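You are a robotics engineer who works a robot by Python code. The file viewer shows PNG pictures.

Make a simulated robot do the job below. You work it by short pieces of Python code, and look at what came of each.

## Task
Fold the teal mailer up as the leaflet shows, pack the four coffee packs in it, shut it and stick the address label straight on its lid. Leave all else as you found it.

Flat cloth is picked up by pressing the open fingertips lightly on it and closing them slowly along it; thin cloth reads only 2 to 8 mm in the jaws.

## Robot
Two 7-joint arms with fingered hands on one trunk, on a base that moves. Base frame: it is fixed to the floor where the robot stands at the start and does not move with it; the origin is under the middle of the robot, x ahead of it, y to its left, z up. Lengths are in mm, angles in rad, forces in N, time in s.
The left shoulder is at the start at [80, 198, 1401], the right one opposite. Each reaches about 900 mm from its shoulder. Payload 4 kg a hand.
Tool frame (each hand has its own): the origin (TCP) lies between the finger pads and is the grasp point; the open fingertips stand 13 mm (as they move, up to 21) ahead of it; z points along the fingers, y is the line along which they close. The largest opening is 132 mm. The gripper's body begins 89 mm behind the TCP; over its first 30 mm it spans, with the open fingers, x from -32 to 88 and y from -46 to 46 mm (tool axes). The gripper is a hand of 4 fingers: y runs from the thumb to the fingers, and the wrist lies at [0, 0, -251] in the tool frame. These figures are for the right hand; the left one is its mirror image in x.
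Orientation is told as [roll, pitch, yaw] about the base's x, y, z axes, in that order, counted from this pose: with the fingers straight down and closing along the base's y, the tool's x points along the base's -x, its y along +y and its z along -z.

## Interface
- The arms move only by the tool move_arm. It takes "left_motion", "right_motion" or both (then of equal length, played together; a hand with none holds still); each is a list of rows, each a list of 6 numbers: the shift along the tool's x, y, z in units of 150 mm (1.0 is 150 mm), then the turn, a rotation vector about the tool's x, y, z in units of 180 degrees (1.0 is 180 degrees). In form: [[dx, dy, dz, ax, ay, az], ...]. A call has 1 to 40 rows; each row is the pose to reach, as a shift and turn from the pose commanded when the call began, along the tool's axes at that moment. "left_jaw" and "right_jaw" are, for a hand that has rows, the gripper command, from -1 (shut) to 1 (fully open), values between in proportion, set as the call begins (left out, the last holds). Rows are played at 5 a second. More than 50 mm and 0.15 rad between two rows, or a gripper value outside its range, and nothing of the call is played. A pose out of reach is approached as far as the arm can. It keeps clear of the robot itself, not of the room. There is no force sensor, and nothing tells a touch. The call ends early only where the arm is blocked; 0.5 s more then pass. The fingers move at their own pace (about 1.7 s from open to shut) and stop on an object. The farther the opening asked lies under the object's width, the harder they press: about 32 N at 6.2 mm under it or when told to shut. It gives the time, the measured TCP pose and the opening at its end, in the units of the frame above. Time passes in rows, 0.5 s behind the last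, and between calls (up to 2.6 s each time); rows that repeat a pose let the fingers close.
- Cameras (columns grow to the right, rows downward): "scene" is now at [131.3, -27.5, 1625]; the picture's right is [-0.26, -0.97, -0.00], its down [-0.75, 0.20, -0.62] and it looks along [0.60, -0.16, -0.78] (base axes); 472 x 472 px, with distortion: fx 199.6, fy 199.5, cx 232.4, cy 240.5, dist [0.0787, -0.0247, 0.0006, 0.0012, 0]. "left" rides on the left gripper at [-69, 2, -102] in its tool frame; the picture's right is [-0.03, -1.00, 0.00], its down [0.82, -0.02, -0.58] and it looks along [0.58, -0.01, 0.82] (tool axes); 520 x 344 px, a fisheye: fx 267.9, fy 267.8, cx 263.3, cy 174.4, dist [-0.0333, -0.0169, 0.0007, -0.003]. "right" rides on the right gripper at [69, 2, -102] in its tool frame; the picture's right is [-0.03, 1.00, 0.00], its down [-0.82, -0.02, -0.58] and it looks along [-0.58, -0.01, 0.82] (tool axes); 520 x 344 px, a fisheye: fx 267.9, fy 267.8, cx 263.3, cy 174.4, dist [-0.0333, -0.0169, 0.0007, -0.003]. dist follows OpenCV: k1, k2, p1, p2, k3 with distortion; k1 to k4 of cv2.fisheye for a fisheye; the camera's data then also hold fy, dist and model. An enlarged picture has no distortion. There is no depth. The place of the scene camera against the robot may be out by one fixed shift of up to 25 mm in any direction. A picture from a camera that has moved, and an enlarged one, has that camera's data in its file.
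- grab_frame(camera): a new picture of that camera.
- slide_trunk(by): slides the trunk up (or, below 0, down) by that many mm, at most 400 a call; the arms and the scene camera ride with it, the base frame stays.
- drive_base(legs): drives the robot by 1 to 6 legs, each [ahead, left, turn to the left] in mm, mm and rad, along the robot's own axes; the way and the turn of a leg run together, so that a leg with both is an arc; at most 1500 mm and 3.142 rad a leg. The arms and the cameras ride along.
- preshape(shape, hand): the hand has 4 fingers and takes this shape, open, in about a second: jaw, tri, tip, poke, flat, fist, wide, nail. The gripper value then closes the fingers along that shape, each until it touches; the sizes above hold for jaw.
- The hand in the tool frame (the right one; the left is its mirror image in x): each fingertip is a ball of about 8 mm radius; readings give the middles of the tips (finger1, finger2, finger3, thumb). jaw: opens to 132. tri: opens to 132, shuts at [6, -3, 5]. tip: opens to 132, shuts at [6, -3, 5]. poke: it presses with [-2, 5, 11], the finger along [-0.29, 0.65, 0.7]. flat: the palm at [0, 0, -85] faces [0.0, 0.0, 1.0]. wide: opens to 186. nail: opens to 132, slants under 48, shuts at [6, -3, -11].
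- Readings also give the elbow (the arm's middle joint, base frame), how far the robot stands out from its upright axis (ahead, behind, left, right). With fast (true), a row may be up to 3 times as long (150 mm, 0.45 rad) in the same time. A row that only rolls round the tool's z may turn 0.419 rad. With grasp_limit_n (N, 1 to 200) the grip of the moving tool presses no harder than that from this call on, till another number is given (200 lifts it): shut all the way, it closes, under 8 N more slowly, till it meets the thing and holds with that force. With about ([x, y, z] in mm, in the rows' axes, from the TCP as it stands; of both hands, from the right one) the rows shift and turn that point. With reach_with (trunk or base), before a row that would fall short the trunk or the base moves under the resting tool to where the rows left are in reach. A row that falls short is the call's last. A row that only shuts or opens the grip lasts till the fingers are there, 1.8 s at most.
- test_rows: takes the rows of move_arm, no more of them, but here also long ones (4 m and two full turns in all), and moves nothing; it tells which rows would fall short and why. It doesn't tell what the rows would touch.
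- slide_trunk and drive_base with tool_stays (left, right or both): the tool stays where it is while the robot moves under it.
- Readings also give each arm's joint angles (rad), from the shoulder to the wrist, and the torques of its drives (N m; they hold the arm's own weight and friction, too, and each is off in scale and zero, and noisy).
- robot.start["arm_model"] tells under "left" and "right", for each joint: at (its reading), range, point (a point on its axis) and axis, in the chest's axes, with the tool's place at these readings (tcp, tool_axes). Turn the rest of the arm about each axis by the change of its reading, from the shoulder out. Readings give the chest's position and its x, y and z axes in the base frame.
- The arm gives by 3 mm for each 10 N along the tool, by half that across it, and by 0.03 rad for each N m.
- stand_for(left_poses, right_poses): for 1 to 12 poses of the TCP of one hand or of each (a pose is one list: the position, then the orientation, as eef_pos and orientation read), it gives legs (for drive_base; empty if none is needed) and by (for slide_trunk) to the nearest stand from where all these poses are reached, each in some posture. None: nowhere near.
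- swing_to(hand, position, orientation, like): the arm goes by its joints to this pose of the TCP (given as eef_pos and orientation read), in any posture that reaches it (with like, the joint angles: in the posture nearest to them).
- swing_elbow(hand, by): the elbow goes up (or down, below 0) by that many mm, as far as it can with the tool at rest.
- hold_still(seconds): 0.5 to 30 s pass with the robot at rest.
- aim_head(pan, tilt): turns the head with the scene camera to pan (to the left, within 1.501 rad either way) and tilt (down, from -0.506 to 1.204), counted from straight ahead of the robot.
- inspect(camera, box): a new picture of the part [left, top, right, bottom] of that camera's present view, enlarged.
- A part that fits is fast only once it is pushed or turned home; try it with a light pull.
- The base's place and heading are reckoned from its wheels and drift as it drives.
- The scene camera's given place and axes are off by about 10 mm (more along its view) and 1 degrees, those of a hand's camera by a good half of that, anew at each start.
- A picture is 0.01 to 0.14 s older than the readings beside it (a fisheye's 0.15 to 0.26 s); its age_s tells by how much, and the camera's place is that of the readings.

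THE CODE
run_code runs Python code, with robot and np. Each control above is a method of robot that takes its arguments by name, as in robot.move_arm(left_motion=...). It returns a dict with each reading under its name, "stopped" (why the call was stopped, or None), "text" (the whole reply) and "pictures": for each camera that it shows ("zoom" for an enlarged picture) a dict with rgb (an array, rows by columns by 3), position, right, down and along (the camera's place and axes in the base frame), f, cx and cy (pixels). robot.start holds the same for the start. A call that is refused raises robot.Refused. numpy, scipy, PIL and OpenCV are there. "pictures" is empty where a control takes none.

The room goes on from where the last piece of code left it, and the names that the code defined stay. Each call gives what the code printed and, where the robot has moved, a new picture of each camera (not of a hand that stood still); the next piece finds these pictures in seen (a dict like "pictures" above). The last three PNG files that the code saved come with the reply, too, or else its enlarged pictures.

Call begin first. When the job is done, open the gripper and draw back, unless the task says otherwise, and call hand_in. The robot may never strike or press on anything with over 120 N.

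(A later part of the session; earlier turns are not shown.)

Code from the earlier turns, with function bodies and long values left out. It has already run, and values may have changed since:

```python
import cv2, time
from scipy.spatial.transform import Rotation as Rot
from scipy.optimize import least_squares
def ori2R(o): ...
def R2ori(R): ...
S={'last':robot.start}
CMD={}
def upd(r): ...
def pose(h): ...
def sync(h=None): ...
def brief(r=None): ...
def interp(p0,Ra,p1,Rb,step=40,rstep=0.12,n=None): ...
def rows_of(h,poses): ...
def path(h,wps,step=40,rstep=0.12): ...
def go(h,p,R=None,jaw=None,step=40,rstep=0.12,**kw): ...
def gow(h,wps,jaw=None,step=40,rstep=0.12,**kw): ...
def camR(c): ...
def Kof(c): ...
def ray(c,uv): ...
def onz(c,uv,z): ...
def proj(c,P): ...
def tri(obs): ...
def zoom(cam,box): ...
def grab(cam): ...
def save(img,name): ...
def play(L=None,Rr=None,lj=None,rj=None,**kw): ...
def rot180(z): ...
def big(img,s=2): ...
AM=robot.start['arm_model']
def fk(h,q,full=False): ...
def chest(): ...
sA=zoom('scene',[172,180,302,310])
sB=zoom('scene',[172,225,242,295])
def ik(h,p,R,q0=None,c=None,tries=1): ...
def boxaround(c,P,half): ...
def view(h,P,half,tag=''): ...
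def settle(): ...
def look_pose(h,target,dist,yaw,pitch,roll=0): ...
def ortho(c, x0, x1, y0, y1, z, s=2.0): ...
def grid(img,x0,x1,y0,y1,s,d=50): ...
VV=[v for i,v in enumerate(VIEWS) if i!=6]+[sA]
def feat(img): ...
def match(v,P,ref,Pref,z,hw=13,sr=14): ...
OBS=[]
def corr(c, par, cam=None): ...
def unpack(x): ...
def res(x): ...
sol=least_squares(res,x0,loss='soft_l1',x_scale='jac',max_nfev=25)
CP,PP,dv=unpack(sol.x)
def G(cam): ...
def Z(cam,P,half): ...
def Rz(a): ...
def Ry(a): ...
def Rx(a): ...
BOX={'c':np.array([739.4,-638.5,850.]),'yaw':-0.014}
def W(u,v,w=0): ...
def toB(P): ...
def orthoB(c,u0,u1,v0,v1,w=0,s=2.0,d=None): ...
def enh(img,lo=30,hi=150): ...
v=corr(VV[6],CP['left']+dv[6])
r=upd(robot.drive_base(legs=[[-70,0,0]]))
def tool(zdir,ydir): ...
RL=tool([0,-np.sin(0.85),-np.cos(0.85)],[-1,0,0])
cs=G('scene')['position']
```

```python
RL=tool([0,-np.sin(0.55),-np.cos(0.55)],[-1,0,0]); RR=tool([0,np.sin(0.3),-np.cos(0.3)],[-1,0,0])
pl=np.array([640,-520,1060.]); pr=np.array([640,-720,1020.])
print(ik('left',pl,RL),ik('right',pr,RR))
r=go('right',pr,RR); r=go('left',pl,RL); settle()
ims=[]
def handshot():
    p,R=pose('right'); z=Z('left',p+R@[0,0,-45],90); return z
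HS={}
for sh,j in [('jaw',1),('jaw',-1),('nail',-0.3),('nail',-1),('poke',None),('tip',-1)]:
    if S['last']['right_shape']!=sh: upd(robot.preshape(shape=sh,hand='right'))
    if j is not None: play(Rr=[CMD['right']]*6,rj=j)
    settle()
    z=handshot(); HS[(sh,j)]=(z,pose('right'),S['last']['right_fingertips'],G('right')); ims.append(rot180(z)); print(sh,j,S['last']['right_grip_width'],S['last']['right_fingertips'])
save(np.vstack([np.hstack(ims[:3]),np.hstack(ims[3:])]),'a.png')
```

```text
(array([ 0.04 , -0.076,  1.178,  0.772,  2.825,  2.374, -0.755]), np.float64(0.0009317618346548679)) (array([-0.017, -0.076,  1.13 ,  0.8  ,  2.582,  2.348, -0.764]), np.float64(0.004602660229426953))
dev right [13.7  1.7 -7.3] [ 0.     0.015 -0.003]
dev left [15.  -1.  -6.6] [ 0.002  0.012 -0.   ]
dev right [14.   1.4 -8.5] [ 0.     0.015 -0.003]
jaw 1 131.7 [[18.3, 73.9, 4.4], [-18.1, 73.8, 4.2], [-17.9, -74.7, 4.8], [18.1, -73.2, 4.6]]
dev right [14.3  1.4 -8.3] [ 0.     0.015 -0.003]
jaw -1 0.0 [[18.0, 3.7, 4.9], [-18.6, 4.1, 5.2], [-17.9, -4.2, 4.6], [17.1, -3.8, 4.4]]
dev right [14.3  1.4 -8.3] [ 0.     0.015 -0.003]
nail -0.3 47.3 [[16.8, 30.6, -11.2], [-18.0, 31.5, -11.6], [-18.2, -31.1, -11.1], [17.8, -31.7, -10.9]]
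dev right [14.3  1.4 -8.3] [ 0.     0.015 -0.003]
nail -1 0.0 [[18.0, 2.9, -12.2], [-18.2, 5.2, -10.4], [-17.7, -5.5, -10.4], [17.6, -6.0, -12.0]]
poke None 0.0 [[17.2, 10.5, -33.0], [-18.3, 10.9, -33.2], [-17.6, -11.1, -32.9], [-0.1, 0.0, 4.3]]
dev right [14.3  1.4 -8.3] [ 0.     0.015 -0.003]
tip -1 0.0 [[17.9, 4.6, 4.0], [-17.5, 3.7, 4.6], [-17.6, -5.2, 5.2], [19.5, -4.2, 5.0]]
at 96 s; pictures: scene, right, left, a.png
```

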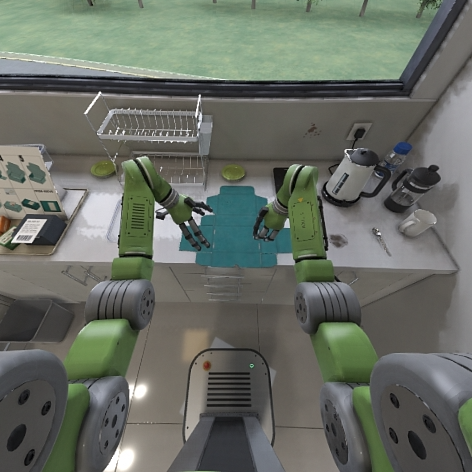

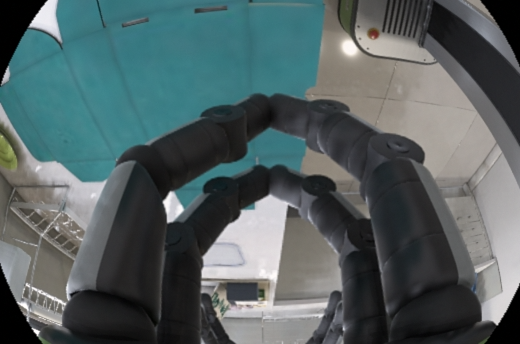

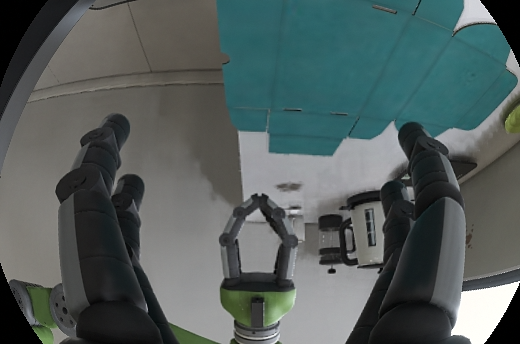

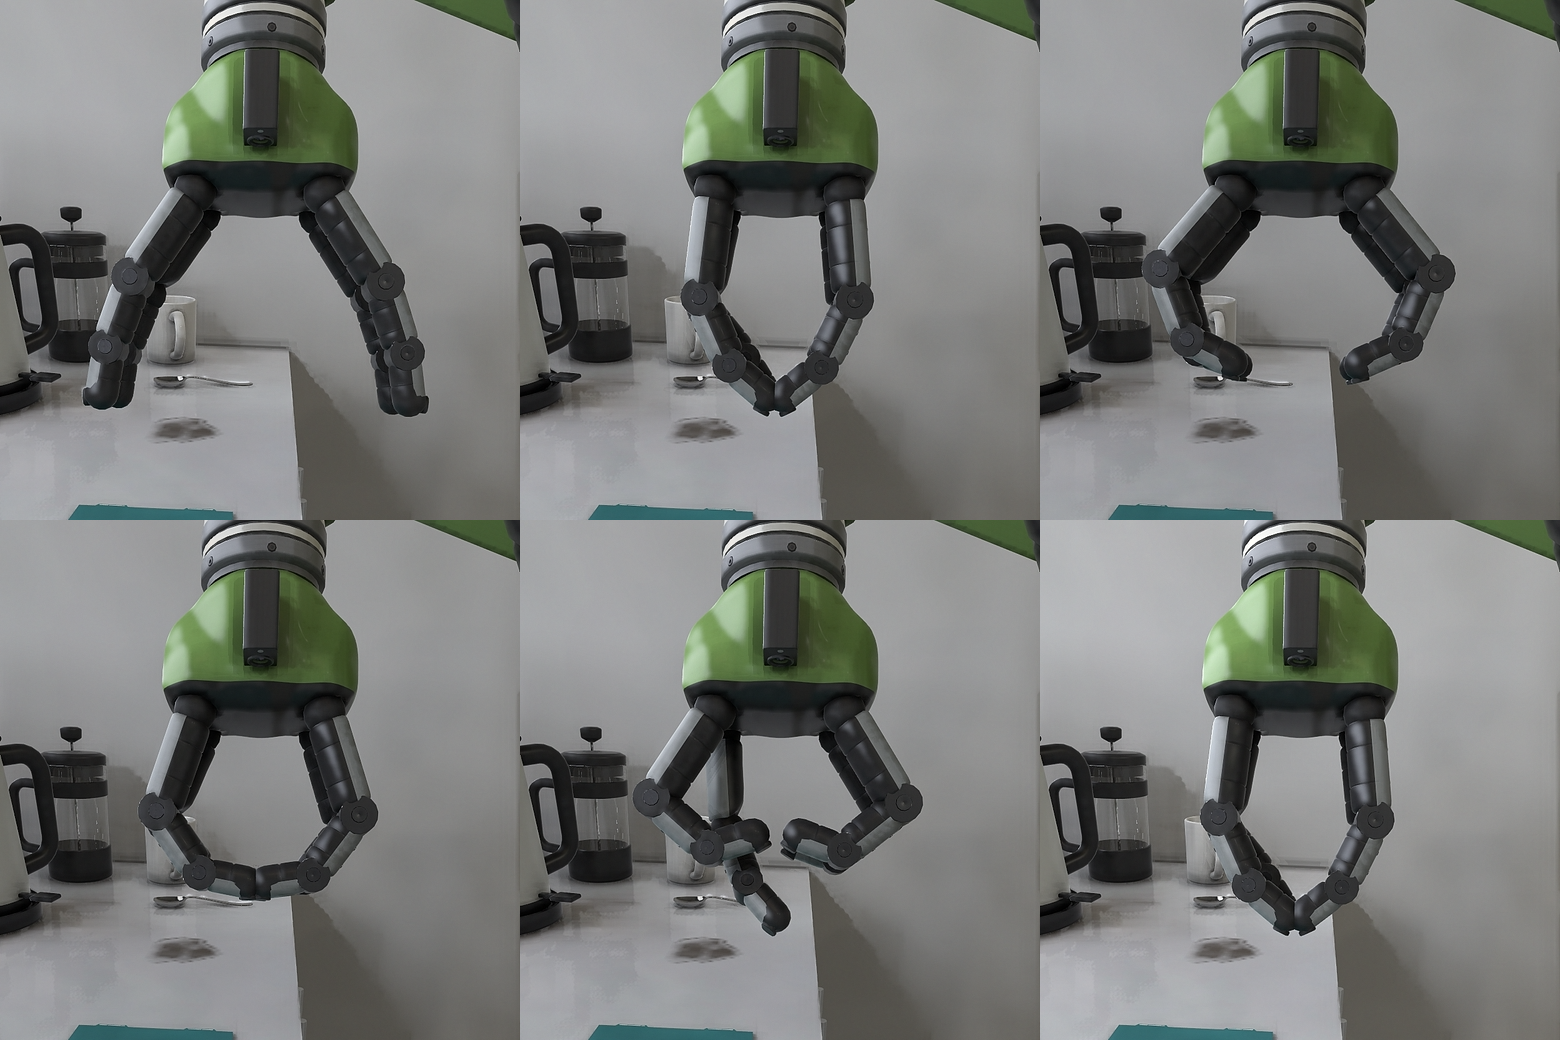

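```python
sync()
def toolortho(c,h,x,y0,y1,z0,z1,s=8,d=10,ps=None):
    p,R=ps or pose(h)
    ys=np.arange(y0,y1,1/s); zs=np.arange(z0,z1,1/s); Zz,Y=np.meshgrid(zs,ys,indexing='ij')
    P=np.c_[np.full(Y.size,x),Y.ravel(),Zz.ravel()]@R.T+p
    uv=proj(c,P).astype(np.float32)
    img=cv2.remap(c['rgb'],uv[:,0].reshape(Y.shape),uv[:,1].reshape(Y.shape),cv2.INTER_CUBIC)
    img=enh(img,0,170)
    for z in range(int(np.ceil(z0/d))*d,int(z1),d):
        r=int(round((z-z0)*s)); img[r:r+1,::4]=(255,255,0); cv2.putText(img,str(z),(2,r-2),0,0.45,(255,0,0),1)
    for y in range(int(np.ceil(y0/d))*d,int(y1),d):
        cc=int(round((y-y0)*s)); img[::4,cc:cc+1]=(255,255,0); cv2.putText(img,str(y),(cc+2,12),0,0.45,(255,0,0),1)
    return img
RR=tool([0,np.sin(0.45),-np.cos(0.45)],[-1,0,0])
go('right',[645,-700,1030],RR); 
ims=[]
upd(robot.preshape(shape='nail',hand='right'))
for j in(-0.3,-0.65,-1):
    play(Rr=[CMD['right']]*4,rj=j); settle(); p,R=pose('right'); z=Z('left',p+R@[-18,0,-20],55)
    ims.append(toolortho(z,'right',-18,-70,70,-45,10)); print(S['last']['right_fingertips'])
save(np.vstack(ims),'a.png'); ims=[]
upd(robot.preshape(shape='jaw',hand='right'))
for j in(-0.5,-0.8,-1):
    play(Rr=[CMD['right']]*4,rj=j); settle(); p,R=pose('right'); z=Z('left',p+R@[-18,0,-20],55)
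    ims.append(toolortho(z,'right',-18,-70,70,-40,20)); print(S['last']['right_fingertips'],S['last']['right_grip_width'])
save(np.vstack(ims),'b.png')
print(R.T@(z['position']-p))
```

```text
[[18.5, 30.6, -11.1], [-18.1, 31.6, -11.3], [-18.8, -30.5, -10.7], [19.5, -32.0, -11.6]]
[[17.6, 19.7, -10.8], [-18.0, 19.9, -11.5], [-18.5, -19.1, -11.5], [19.8, -19.4, -11.4]]
[[18.6, 4.9, -11.3], [-18.4, 5.4, -11.0], [-18.1, -4.2, -11.2], [18.6, -5.2, -11.6]]
[[17.9, 23.8, 4.5], [-17.8, 24.2, 4.8], [-18.2, -23.7, 5.6], [18.5, -24.4, 4.5]] 33.7
[[17.8, 13.5, 4.1], [-17.6, 14.5, 4.4], [-18.2, -13.8, 5.1], [17.6, -13.5, 4.8]] 13.4
[[18.4, 4.9, 5.2], [-18.2, 4.0, 5.7], [-18.5, -6.0, 4.3], [17.5, -4.1, 4.2]] 0.0
[-293.344  -10.51    60.6  ]
at 115 s; pictures: scene, right, a.png, b.png
```

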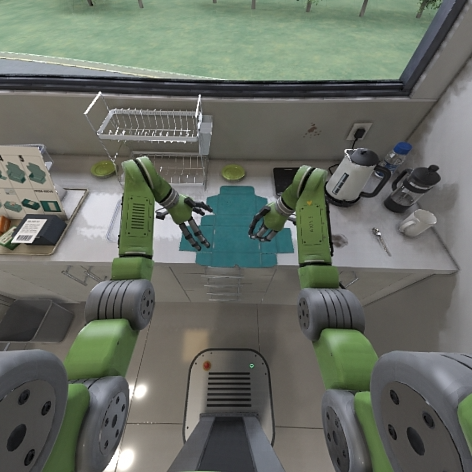

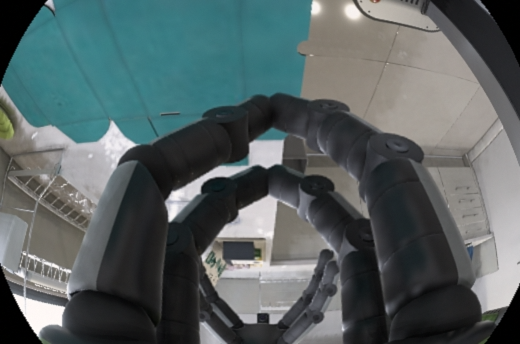

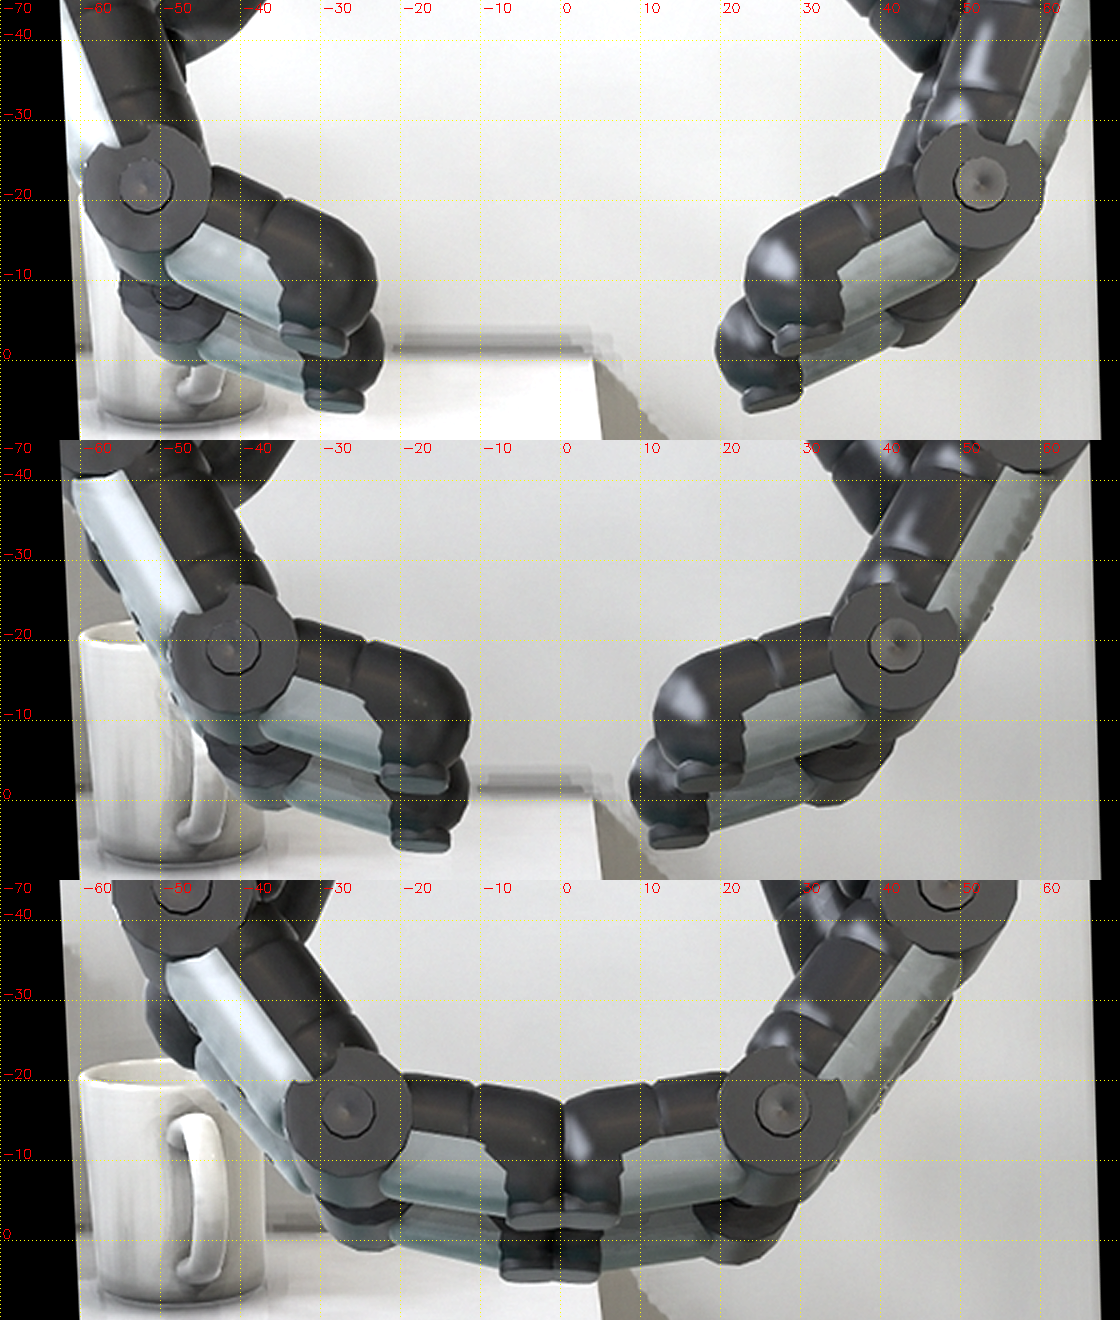

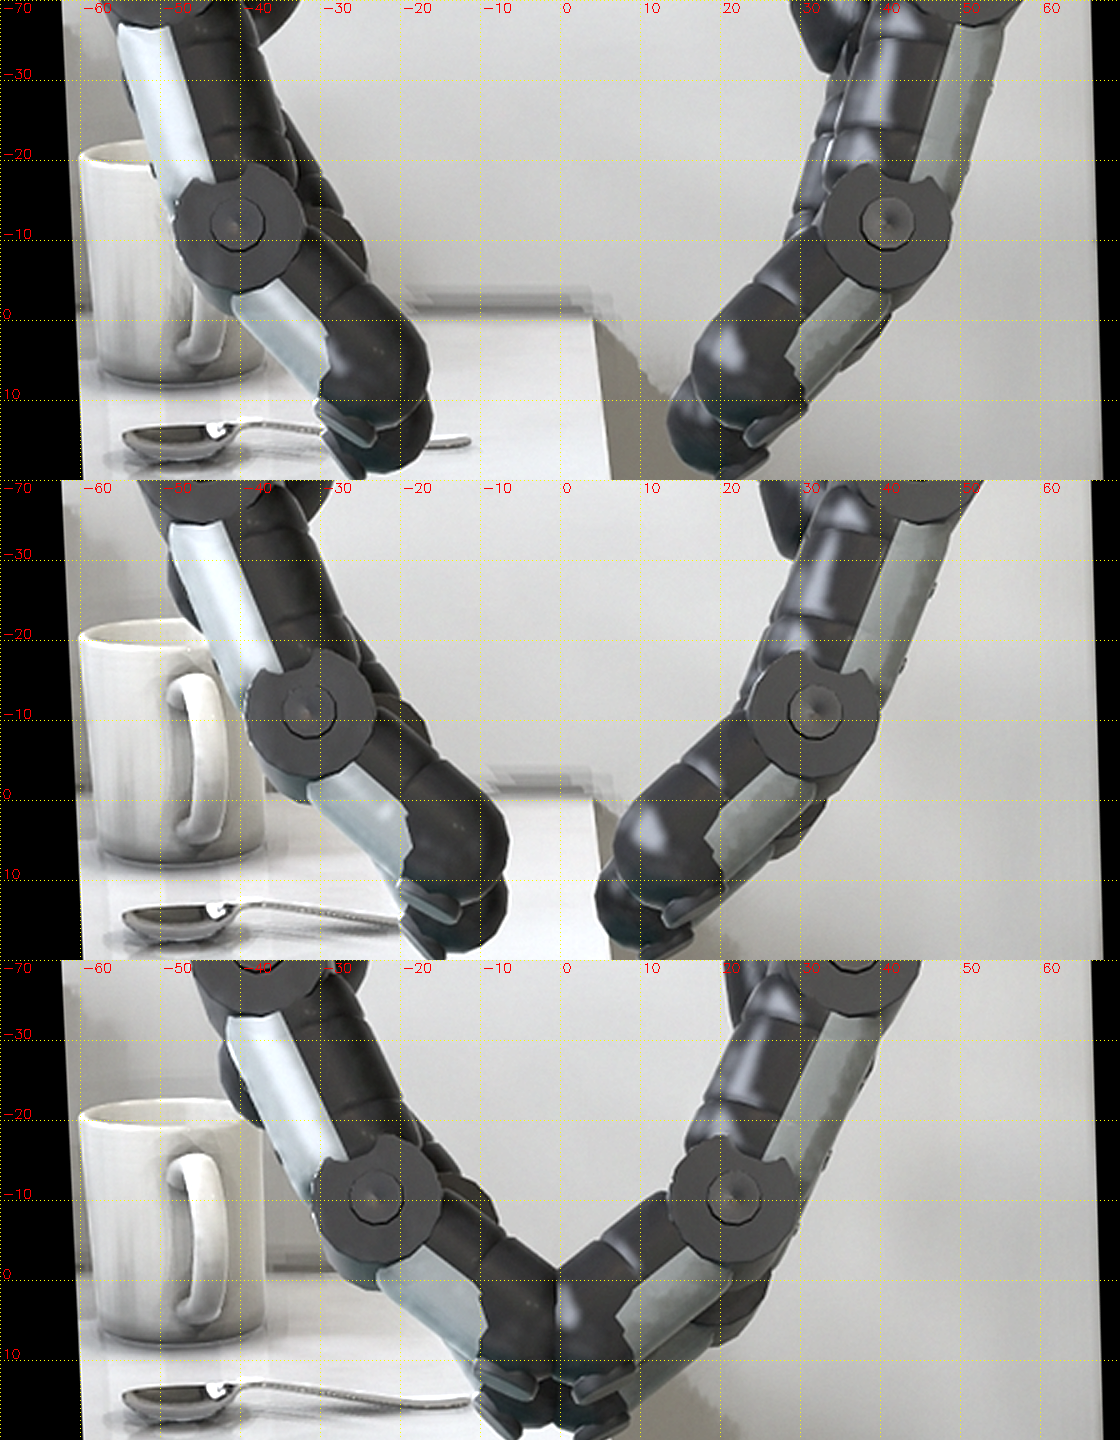

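```python
REF=corr(VV[3],CP['right']+dv[3]); BOX0=dict(c=BOX['c'].copy(),yaw=BOX['yaw'])
def refpatch(u,v,hw,s):
    b=dict(BOX); BOX.update(BOX0); t=orthoB(REF,u-hw,u+hw,v-hw,v+hw,0,s); BOX.update(b); return t
SLOTS=[(38,102),(-37.5,102),(38,-102),(-37.5,-102)]
def locate(c,pts=SLOTS,sr=18,hw=20,s=3.0,thr=0.7,apply=False):
    A=[];B=[]
    for u,v in pts:
        t=feat(refpatch(u,v,hw,s)); o=feat(orthoB(c,u-hw-sr,u+hw+sr,v-hw-sr,v+hw+sr,0,s))
        m=cv2.matchTemplate(o,t,cv2.TM_CCOEFF_NORMED); _,mx,_,loc=cv2.minMaxLoc(m)
        d=(sr-loc[1]/s,sr-loc[0]/s); print('  ',(u,v),np.round(d,1),round(mx,2))
        if mx>thr: A.append((u,v));B.append((u+d[0],v+d[1]))
    if len(A)<2: return None
    A=np.array(A,float);B=np.array(B);a=A-A.mean(0);b=B-B.mean(0)
    th=np.arctan2((a[:,0]*b[:,1]-a[:,1]*b[:,0]).sum(),(a*b).sum()); t=B.mean(0)-Rz(th)[:2,:2]@A.mean(0)
    cn=W(t[0],t[1],0); print('box',cn,BOX['yaw']+th)
    if apply: BOX['c']=cn; BOX['yaw']+=th
    return cn,th
go('right',[645,-760,1030],tool([0,np.sin(0.1),-np.cos(0.1)],[-1,0,0]),jaw=1); go('left',[680,-500,1040],tool([0,-0.0,-1],[-1,0,0])); settle()
for cam in('left','right','scene'):
    z=Z(cam,W(0,0),130 if cam!='scene' else 45); print(cam); locate(z)
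brief()
```

```text
left
   (38, 102) [ 0.  -1.7] 0.99
   (-37.5, 102) [-0.7 -1.7] 0.99
   (38, -102) [-1.  -1.7] 0.94
   (-37.5, -102) [-1. -2.] 0.96
box [ 738.709 -640.24   850.   ] -0.016605072338463308
right
   (38, 102) [0.  2.3] 0.87
   (-37.5, 102) [1.7 2.7] 0.94
   (38, -102) [1.3 2.7] 0.98
   (-37.5, -102) [0.7 3. ] 0.98
box [ 740.354 -635.846  850.   ] -0.013812894732522367
scene
   (38, 102) [0.3 0.7] 0.99
   (-37.5, 102) [0.  0.7] 1.0
   (38, -102) [0.7 0.7] 0.99
   (-37.5, -102) [0.7 1. ] 0.99
box [ 739.827 -637.756  850.   ] -0.012109379950699013
t 118.3 stopped None
  left [681.2, -499.0, 1039.4] [0.003, 0.005, 1.571] w 131.9 jaw q [-0.187, 0.052, 1.23, 0.606, 2.225, 2.416, -0.735] elb [380.3, -441.8, 1233.9]
  right [643.4, -760.9, 1030.8] [0.0, -0.101, 1.571] w 131.2 jaw q [-0.037, -0.202, 1.384, 0.721, 2.314, 2.433, -0.86] elb [341.4, -797.4, 1216.7]
at 118 s; pictures: scene, right, left, 159_zoom.png, 161_zoom.png, 163_zoom.png
```

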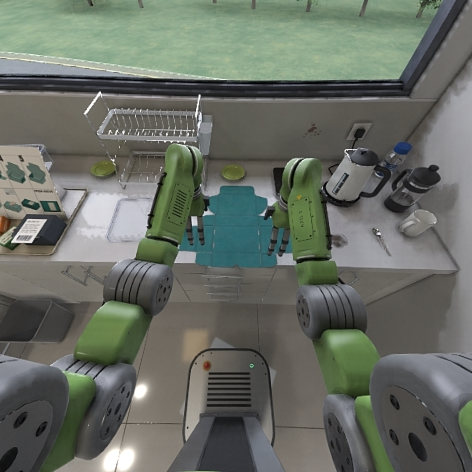

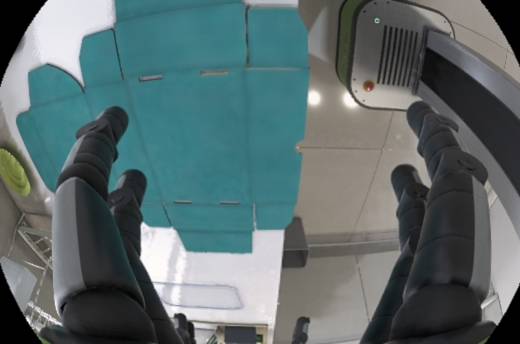

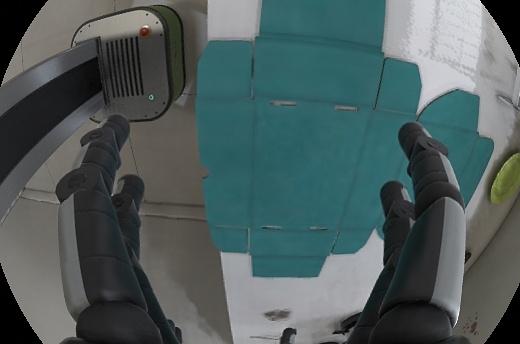

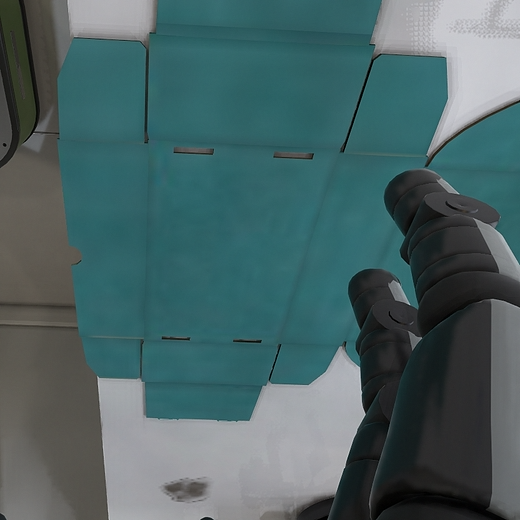

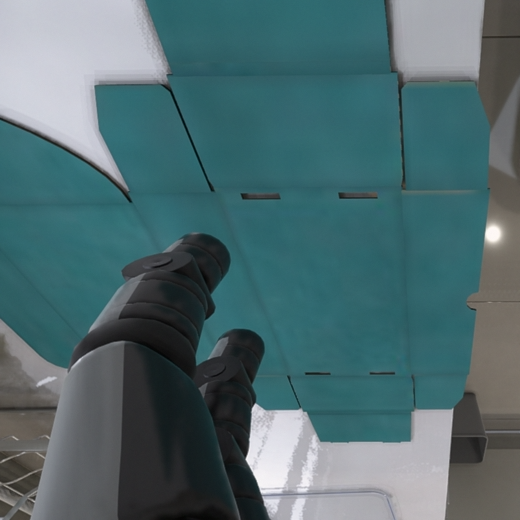

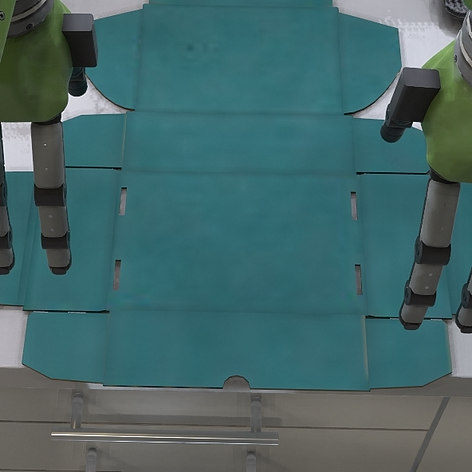

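```python
r=upd(robot.slide_trunk(by=-70)); settle(); sync(); brief()
def TB(z,y): return Rz(BOX['yaw'])@tool(z,y)
RH=TB([0,-np.sin(0.4),-np.cos(0.4)],[0,-1,0])
RP=TB([np.sin(0.35),0,-np.cos(0.35)],[1,0,0])
print(ik('left',W(5,55,15),RH)); print(ik('right',W(-150,-40,-10),RP)); print(ik('right',W(-55,-40,55),RP))
```

```text
t 120.3 stopped None
  left [680.4, -498.3, 967.4] [0.003, 0.005, 1.571] w 131.9 jaw q [-0.188, 0.056, 1.194, 0.639, 2.225, 2.417, -0.735] elb [382.8, -441.8, 1159.8]
  right [644.0, -761.7, 960.8] [0.0, -0.101, 1.571] w 131.2 jaw q [-0.037, -0.197, 1.365, 0.726, 2.327, 2.416, -0.848] elb [339.2, -797.6, 1152.2]
(array([-0.156,  0.782, -0.211,  1.104,  2.862,  1.977,  1.089]), np.float64(5.873789483897494))
(array([-0.402, -0.416,  0.728,  1.481,  2.451,  1.774,  3.   ]), np.float64(0.00344313429249538))
(array([-0.308, -0.09 ,  0.731,  1.294,  2.395,  1.954,  2.806]), np.float64(0.003716759269983158))
at 120 s; pictures: scene, right, left
```

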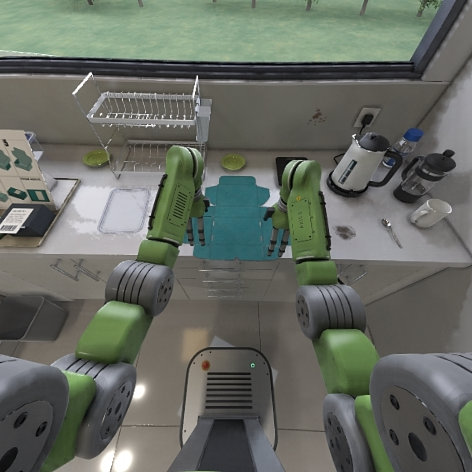

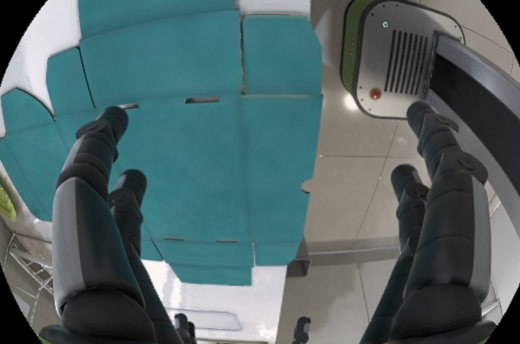

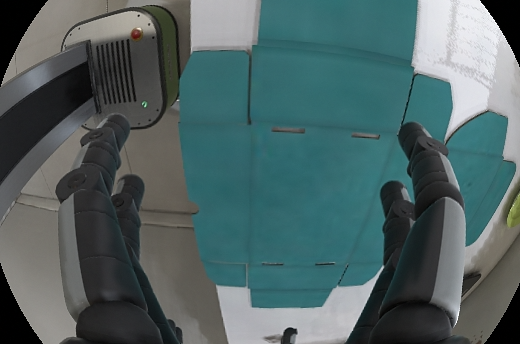

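```python
def chk(h,poses,q=None,show=True):
    lo,hi=np.array(AM[h]['range']).T; out=[]
    for p,R in poses:
        q,e=ik(h,p,R,q); out.append((round(e,1),round(min((q-lo).min(),(hi-q).min()),2)))
    if show: print(h,out,q)
    return q
def test(h,poses):
    r=robot.test_rows(**{h+'_motion':rows_of(h,poses)}); print(r['text'][:500])
RH=TB([0.2,-0.25,-1],[0,-1,0])
RP=TB([np.sin(0.35),0,-np.cos(0.35)],[0.85,0.5,0])
chk('left',[(W(5,55,60),RH),(W(5,55,15),RH)])
chk('right',[(W(-160,-40,60),RP),(W(-155,-40,-10),RP),(W(-55,-40,55),RP)])
test('left',path('left',[(W(5,55,60),RH),(W(5,55,15),RH)]))
test('right',path('right',[(W(-160,-40,80),RP),(W(-155,-40,-10),RP),(W(-55,-40,55),RP)]))
```

```text
left [(np.float64(0.0), np.float64(0.12)), (np.float64(0.0), np.float64(0.05))] [-0.232  0.268  0.65   0.748  2.813  1.711  1.236]
right [(np.float64(0.0), np.float64(0.56)), (np.float64(0.0), np.float64(0.42)), (np.float64(0.0), np.float64(0.47))] [-0.308 -0.091  0.734  1.291  2.395  1.953  2.247]
every row is in reach
left fingertips at the last pose, as now bent (base frame): [[724.0, -656.0, 875.0], [759.0, -656.0, 882.0], [769.0, -513.0, 848.0], [733.0, -512.0, 841.0]]
every row is in reach
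right fingertips at the last pose, as now bent (base frame): [[736.0, -623.0, 919.0], [753.0, -654.0, 925.0], [635.0, -731.0, 882.0], [617.0, -699.0, 875.0]]
at 120 s; pictures: scene
```

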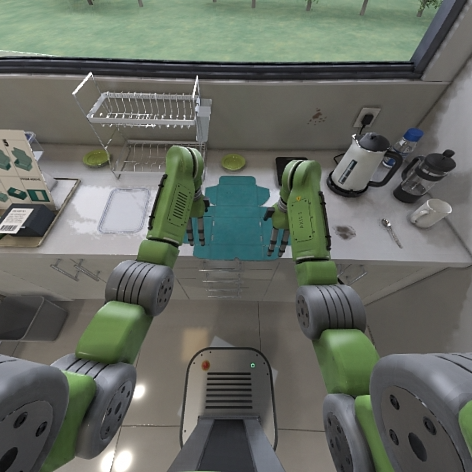

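```python
def low(h,R=None):
    R=CMD[h][1] if R is None else R
    t=np.array(S['last'][h+'_fingertips'])@R.T; return t[:,2].min()-8
def tips(h):
    p,R=pose(h); return np.array(S['last'][h+'_fingertips'])@R.T+p
def hold(h,n=2,jaw=None,**kw):
    return play(L=[CMD[h]]*n,lj=jaw,**kw) if h=='left' else play(Rr=[CMD[h]]*n,rj=jaw,**kw)
hold('left',2,-1)
upd(robot.preshape(shape='poke',hand='right'))
go('right',W(-160,-60,90),RP)
go('left',W(12,55,50),RH); settle()
print(low('left'))
lo=-low('left')
for w in (8,5,3,2,1,0,-1,-2,-3):
    r=go('left',W(12,55,lo+w)); 
    print(w,np.round(pose('left')[0]-CMD['left'][0],1),r['left_joint torques'],np.round(tips('left')[:,2]-8,1))
```

```text
-16.15030085361266
8 [0.  0.1 0.7] [0.42, 9.96, 9.37, 7.96, 0.31, -0.12, -0.02] [860.2 866.3 865.6 858.7]
5 [-0.4  0.3  1. ] [0.3, 10.13, 9.39, 8.13, 0.46, -0.15, 0.02] [857.4 863.6 863.  856. ]
3 [-0.2  0.4  2.5] [0.13, 9.24, 7.82, 6.19, 0.35, -0.01, -0.04] [856.9 863.1 862.5 855.5]
dev left [-0.169  0.373  3.55 ] [ 0.007 -0.004 -0.001]
2 [-0.2  0.4  3.5] [0.53, 9.37, 7.49, 6.13, 0.44, -0.19, -0.03] [857.  863.1 862.5 855.5]
dev left [0.131 1.073 4.95 ] [ 0.007 -0.004 -0.001]
1 [0.1 1.1 4.9] [0.28, 8.89, 7.02, 5.76, 0.53, -0.22, -0.01] [857.4 863.5 862.9 855.6]
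dev left [0.231 1.273 5.75 ] [ 0.007 -0.004 -0.001]
0 [0.2 1.3 5.7] [-0.06, 8.15, 6.54, 4.98, 0.5, -0.23, -0.09] [857.2 863.3 862.7 855.4]
dev left [0.431 1.273 6.55 ] [ 0.007 -0.004 -0.001]
-1 [0.4 1.3 6.5] [-0.97, 7.53, 6.01, 4.73, 0.63, -0.12, -0.01] [857.  863.1 862.5 856.1]
dev left [0.331 1.373 7.45 ] [ 0.007 -0.004 -0.001]
-2 [0.3 1.4 7.4] [-1.1, 6.61, 5.69, 4.48, 0.65, -0.02, 0.02] [856.5 863.  862.4 856. ]
dev left [0.131 1.173 8.05 ] [ 0.007 -0.004 -0.001]
-3 [0.1 1.2 8. ] [-0.85, 6.62, 4.72, 3.52, 0.89, -0.05, 0.04] [856.1 862.6 862.  855.5]
at 139 s; pictures: scene, right, left
```

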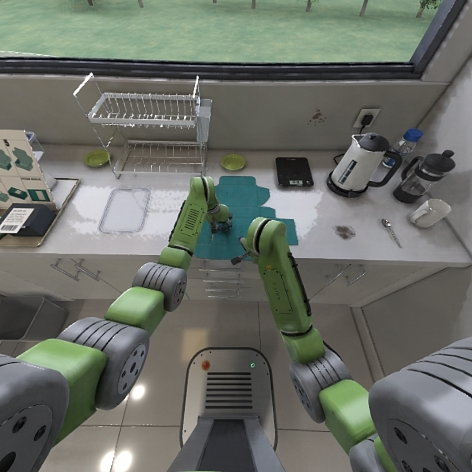

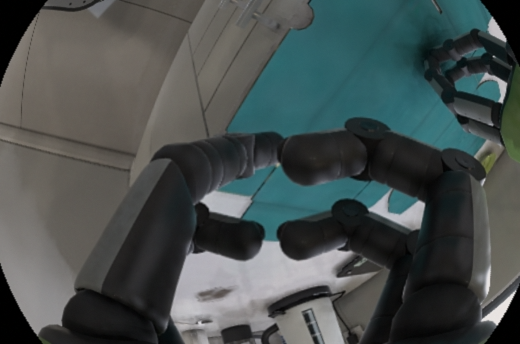

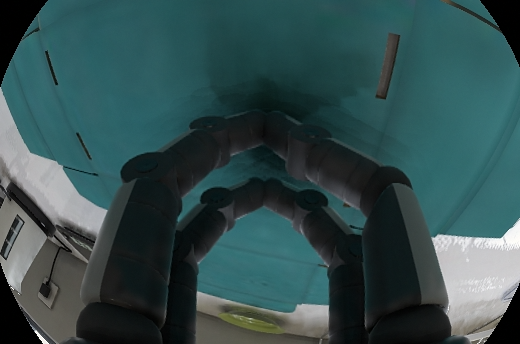

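```python
go('left',W(12,55,lo-0.5))
def res2(x):
    r_=res(x); cp,PP_,dv_=unpack(x); return np.r_[r_,(PP_[:21,2]-853.2)/1.0]
sol2=least_squares(res2,sol.x,loss='soft_l1',x_scale='jac',max_nfev=25)
CP,PP,dv=unpack(sol2.x); print(CP); print(PP[:4],np.median(abs(sol2.fun[:2*len(OBS)]))*.6)
c0=PP[:4].mean(0); BOX['c']=np.array([c0[0],c0[1],853.2]); BOX0['c']=BOX['c'].copy(); REF=corr(VV[3],CP['right']+dv[3])
print(BOX)
z=Z('scene',W(0,0),50); locate(z); 
save(orthoB(z,-160,160,-200,200,0,2.5,20),'a.png')
print(toB(tips('right')),toB(tips('left')))
```

```text
dev left [0.331 1.173 5.55 ] [ 0.007 -0.004 -0.001]
{'left': array([ 0.28 , -0.029, -1.638, -0.005, -0.001, -0.005]), 'right': array([-2.082,  4.761,  4.075, -0.011, -0.004, -0.001]), 'scene': array([ 8.2  ,  4.781,  6.77 , -0.007,  0.006, -0.005])}
[[ 777.571 -536.109  852.894]
 [ 702.003 -534.977  853.442]
 [ 774.731 -740.532  853.177]
 [ 698.573 -739.617  853.068]] 0.15131195540445222
{'c': array([ 738.22 , -637.809,  853.2  ]), 'yaw': -0.014}
   (38, 102) [ 8.3 -3.7] 0.47
   (-37.5, 102) [0.3 0.7] 0.97
   (38, -102) [-13.7  13. ] 0.31
   (-37.5, -102) [-12.3  18. ] 0.38
[[-170.791  -39.137  118.649]
 [-152.647  -69.391  125.31 ]
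 [-170.311  -81.598  118.922]
 [-157.601  -60.09    83.166]] [[-3.736 49.26  10.874]
 [31.068 50.268 17.384]
 [32.65  59.807 16.754]
 [-3.598 58.993 10.323]]
at 140 s; pictures: scene, a.png
```

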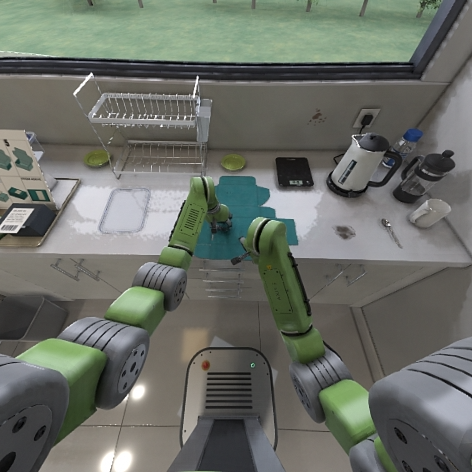

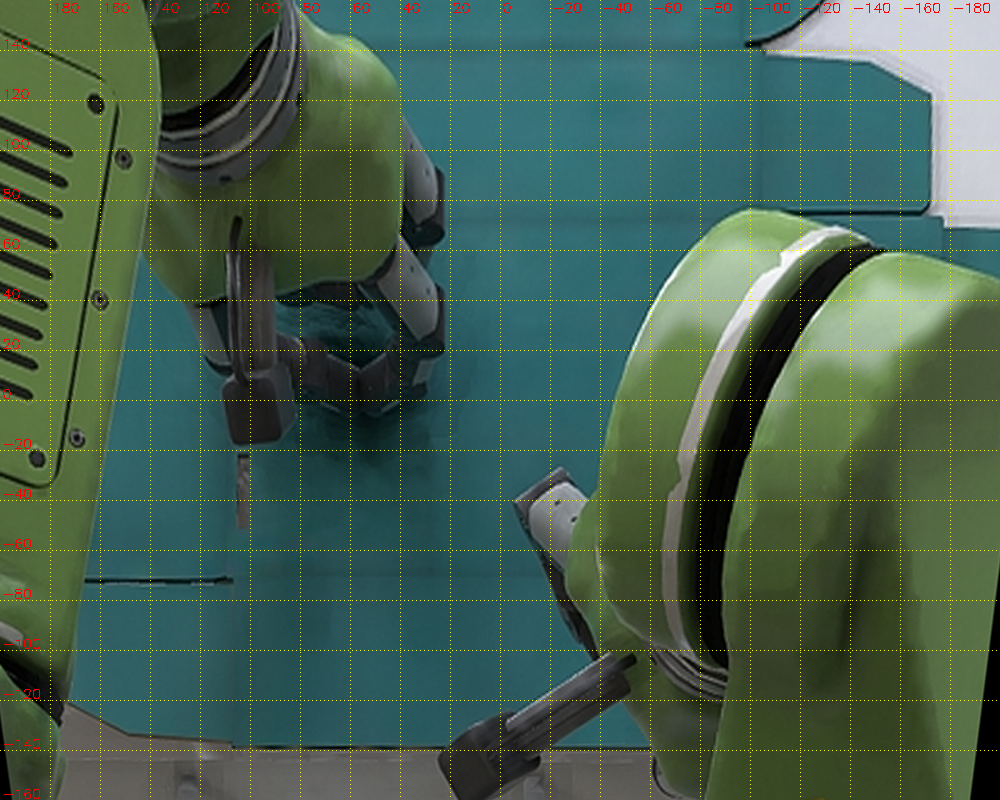

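```python
POKE=np.array([0,0,4.4])
def tp(P,R,off=POKE): return (np.array(P)-R@off,R)
gow('right',[tp(W(-160,-60,30),RP),tp(W(-158,-60,-15),RP)+(15,),tp(W(-137,-60,-15),RP)+(8,)]); settle()
print(toB(tips('right')))
z1=Z('right',W(-135,-60,0),70)
gow('right',[tp(W(-137,-60,10),RP)+(5,)]); settle()
z2=Z('right',W(-120,-60,10),110)
save(np.hstack([rot180(z1),rot180(z2)]),'a.png')
```

```text
[[-151.688  -39.17    19.749]
 [-133.545  -69.423   26.41 ]
 [-151.208  -81.631   20.022]
 [-138.499  -60.122  -15.734]]
at 144 s; pictures: scene, right, a.png
```

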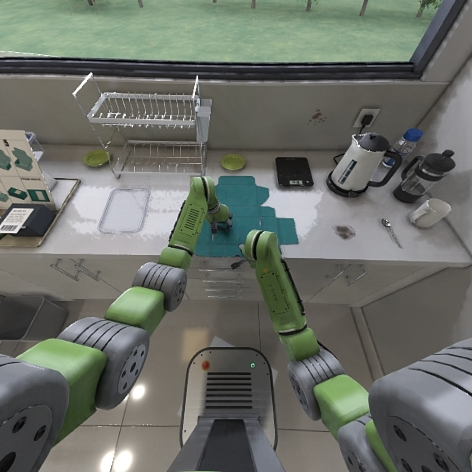

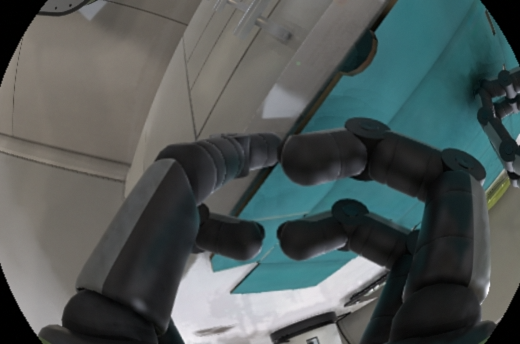

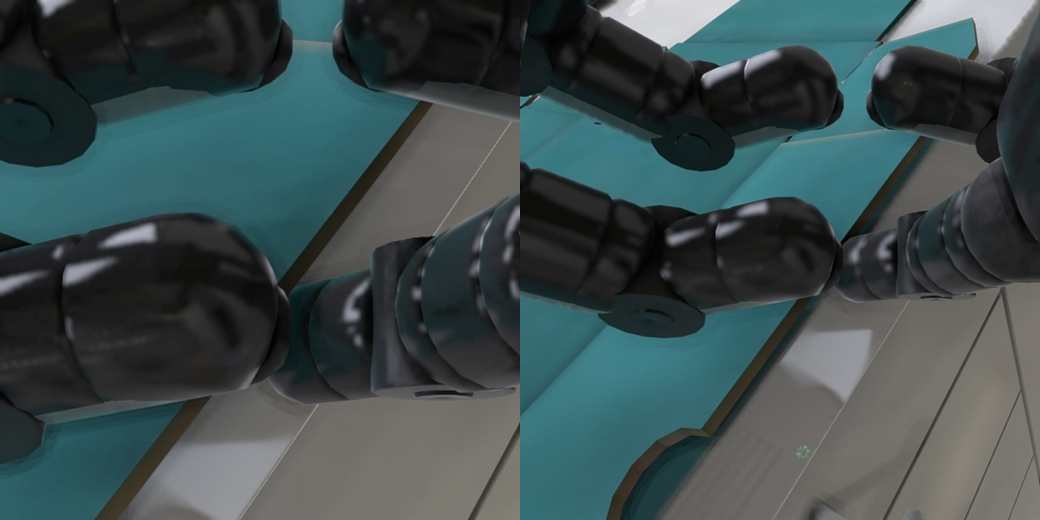

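```python
def fw(th,rho,v=-60,off=9.5):
    t=np.radians(th); return W(-71-rho*np.cos(t)-off*np.sin(t),v,-1.5+rho*np.sin(t)-off*np.cos(t))
wps=[tp(fw(22,58),RP)+(6,)]+[tp(fw(t,54),RP)+(8,) for t in range(30,101,10)]
r=gow('right',wps); settle(); print(r['right_joint torques'],toB(tips('right'))[3])
z1=Z('scene',W(-20,0),65); z3=G('left')
gow('right',[tp(fw(80,56),RP)+(8,),tp(W(-135,-60,60),RP)+(10,),tp(W(-170,-120,90),RP)]); settle()
z2=Z('scene',W(-20,0),65)
save(np.hstack([z1['rgb'],z2['rgb']]),'a.png')
```

```text
[-2.15, 12.56, 13.95, 7.3, 0.33, -0.99, -0.03] [-73.766 -63.462  51.216]
at 152 s; pictures: scene, right, a.png
```

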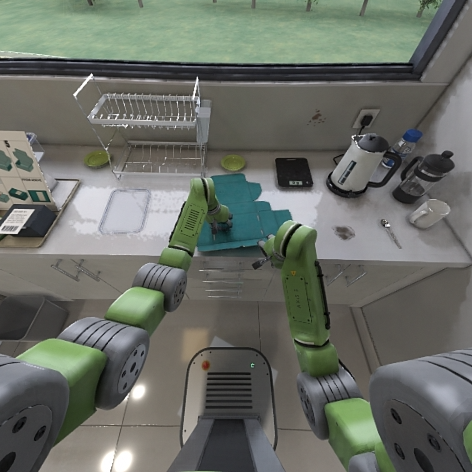

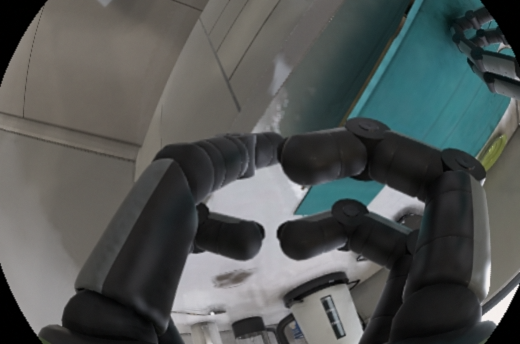

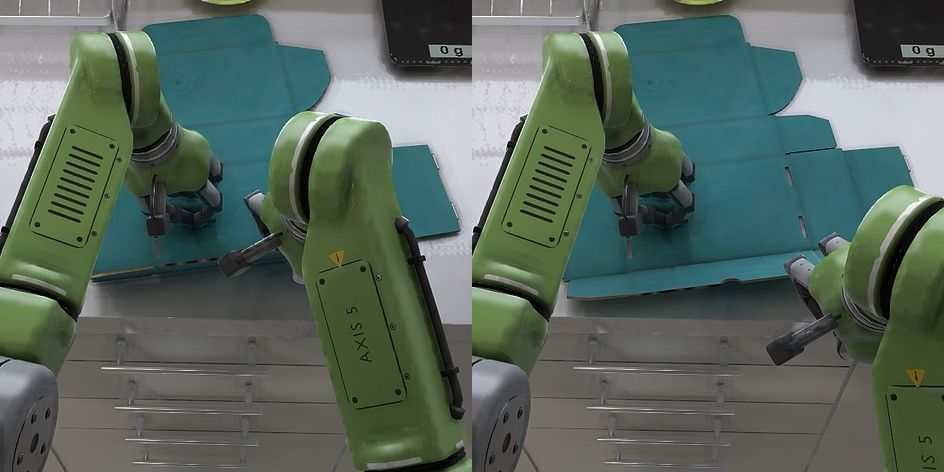

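```python
PAN={}
def addp(n,par,hp,ax,poly): PAN[n]=(par,np.array([*hp,0.]),np.array(ax,float),np.array([[a,b,0.] for a,b in poly]))
addp('base',None,(0,0),(0,0,1),[(-71,-108.5),(71,-108.5),(71,108.5),(-71,108.5)])
addp('F','base',(-71,0),(0,1,0),[(-71,105.7),(-139.5,105.7),(-139.5,10),(-129.5,0),(-139.5,-10),(-139.5,-105.7),(-71,-105.7)])
addp('B','base',(71,0),(0,-1,0),[(71,105.7),(140,105.7),(140,-105.7),(71,-105.7)])
addp('lid','B',(140,0),(0,-1,0),[(140,97.5),(279,97.5),(279,-97.5),(140,-97.5)])
addp('tuck','lid',(279,0),(0,-1,0),[(279,92),(320,92),(334,86),(340,73),(340,-73),(334,-86),(320,-92),(279,-92)])
for s_,n in((1,'L'),(-1,'R')):
    ear=[(74.5,105.7),(74.5,168.5),(78,172),(121.5,172),(134.5,148),(137,105.7)]
    addp('eF'+n,'F',(0,s_*105.7),(s_,0,0),[(-a,s_*b) for a,b in ear])
    addp('eB'+n,'B',(0,s_*105.7),(s_,0,0),[(a+0.5,s_*b) for a,b in ear])
    addp('d'+n,'lid',(0,s_*97.5),(s_,0,0),[(a,s_*b) for a,b in[(143,97.5),(146,110),(160,128),(178,142),(200,156),(252,156),(272,97.5)]])
    addp('S'+n,'base',(0,s_*108.5),(s_,0,0),[(a,s_*b) for a,b in[(-73,108.5),(-73,177),(73,177),(73,108.5)]])
    addp('T'+n,'S'+n,(0,s_*177),(s_,0,0),[(a,s_*b) for a,b in[(-68.5,177),(-68.5,183),(68.5,183),(68.5,177)]])
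    addp('I'+n,'T'+n,(0,s_*183),(s_,0,0),[(a,s_*b) for a,b in[(-68.5,183),(-66,249),(66,249),(68.5,183)]])
ANG={n:0. for n in PAN}
def ptf(n,A=None):
    A=A or ANG; par,hp,ax,poly=PAN[n]
    if par is None: return np.eye(3),np.zeros(3)
    Rp,tp_=ptf(par,A); R=Rot.from_rotvec(ax*np.radians(A[n])).as_matrix()
    return Rp@R,tp_+Rp@(hp-R@hp)
def PW(n,u,v,w=0,A=None,B=None):
    B=B or BOX; R,t=ptf(n,A); RB=Rz(B['yaw'])@B.get('T',np.eye(3)); return B['c']+RB@(R@np.array([u,v,w],float)+t)
def overlay(c,s=2,A=None,names=None,col=(255,255,0)):
    img=big(c['rgb'],s)
    for n in names or PAN:
        P=np.array([PW(n,*p,A=A) for p in PAN[n][3]]); Q=np.vstack([np.linspace(P[i],P[(i+1)%len(P)],5) for i in range(len(P))])
        uv=(proj(c,Q)+0.5)*s-0.5; cv2.polylines(img,[np.round(uv*16).astype(np.int32)],True,col,1,cv2.LINE_AA,4)
    for u,v in SLOTS:
        uv=(proj(c,[PW('base',u-14.5,v,A=A),PW('base',u+14.5,v,A=A)])+0.5)*s-0.5; cv2.polylines(img,[np.round(uv*16).astype(np.int32)],False,(255,0,0),1,cv2.LINE_AA,4)
    return img
def fit(obs,free=(),posefree=True,s=2):
    # obs: (cam,(px,py) in s-times image, panel,u,v)
    def st(x):
        B=dict(BOX); A=dict(ANG); k=0
        if posefree: B['c']=BOX['c']+[x[0],x[1],0]; B['yaw']=BOX['yaw']+x[2]/100; k=3
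        for i,n in enumerate(free): A[n]=ANG[n]+x[k+i]
        return B,A
    def f(x):
        B,A=st(x); return np.r_[np.concatenate([proj(c,PW(n,u,v,0,A,B))[0]-((np.array(px)+0.5)/s-0.5) for c,px,n,u,v in obs]),x*1e-3]
    so=least_squares(f,np.zeros(3*posefree+len(free))); B,A=st(so.x); BOX.update(B); ANG.update(A)
    print('res',np.round(so.fun[:2*len(obs)],1)); print(BOX,{n:round(ANG[n],1) for n in free})
fit([(z2,(427,147),'IR',66,-249),(z2,(458,230),'IR',-66,-249),(z2,(317,177),'base',38,-102),(z2,(330,227),'base',-37.5,-102),(z2,(322,50),'dR',252,-156),(z2,(157,247),'base',-37.5,102),(z2,(258,279),'F',-134,0),(z2,(96,297),'eFL',-121.5,172)],['F'],s=1)
F2=ANG['F']
save(overlay(z2),'a.png')
fit([(z1,(93,278),'eFL',-121.5,172)],['F'],posefree=False,s=1)
save(overlay(z1),'b.png'); ANG['F']=F2
```

```text
res [-1.2 -1.1  0.9  1.4 -0.3 -0.9  0.6 -0.7 -0.3  1.7  0.   0.1  0.7  0.8 -0.5 -1. ]
{'c': array([ 758.222, -638.344,  853.2  ]), 'yaw': np.float64(0.14952835669650671)} {'F': np.float64(39.0)}
res [-0.1  0. ]
{'c': array([ 758.222, -638.344,  853.2  ]), 'yaw': np.float64(0.14952835669650671)} {'F': np.float64(61.2)}
at 152 s; pictures: a.png, b.png
```

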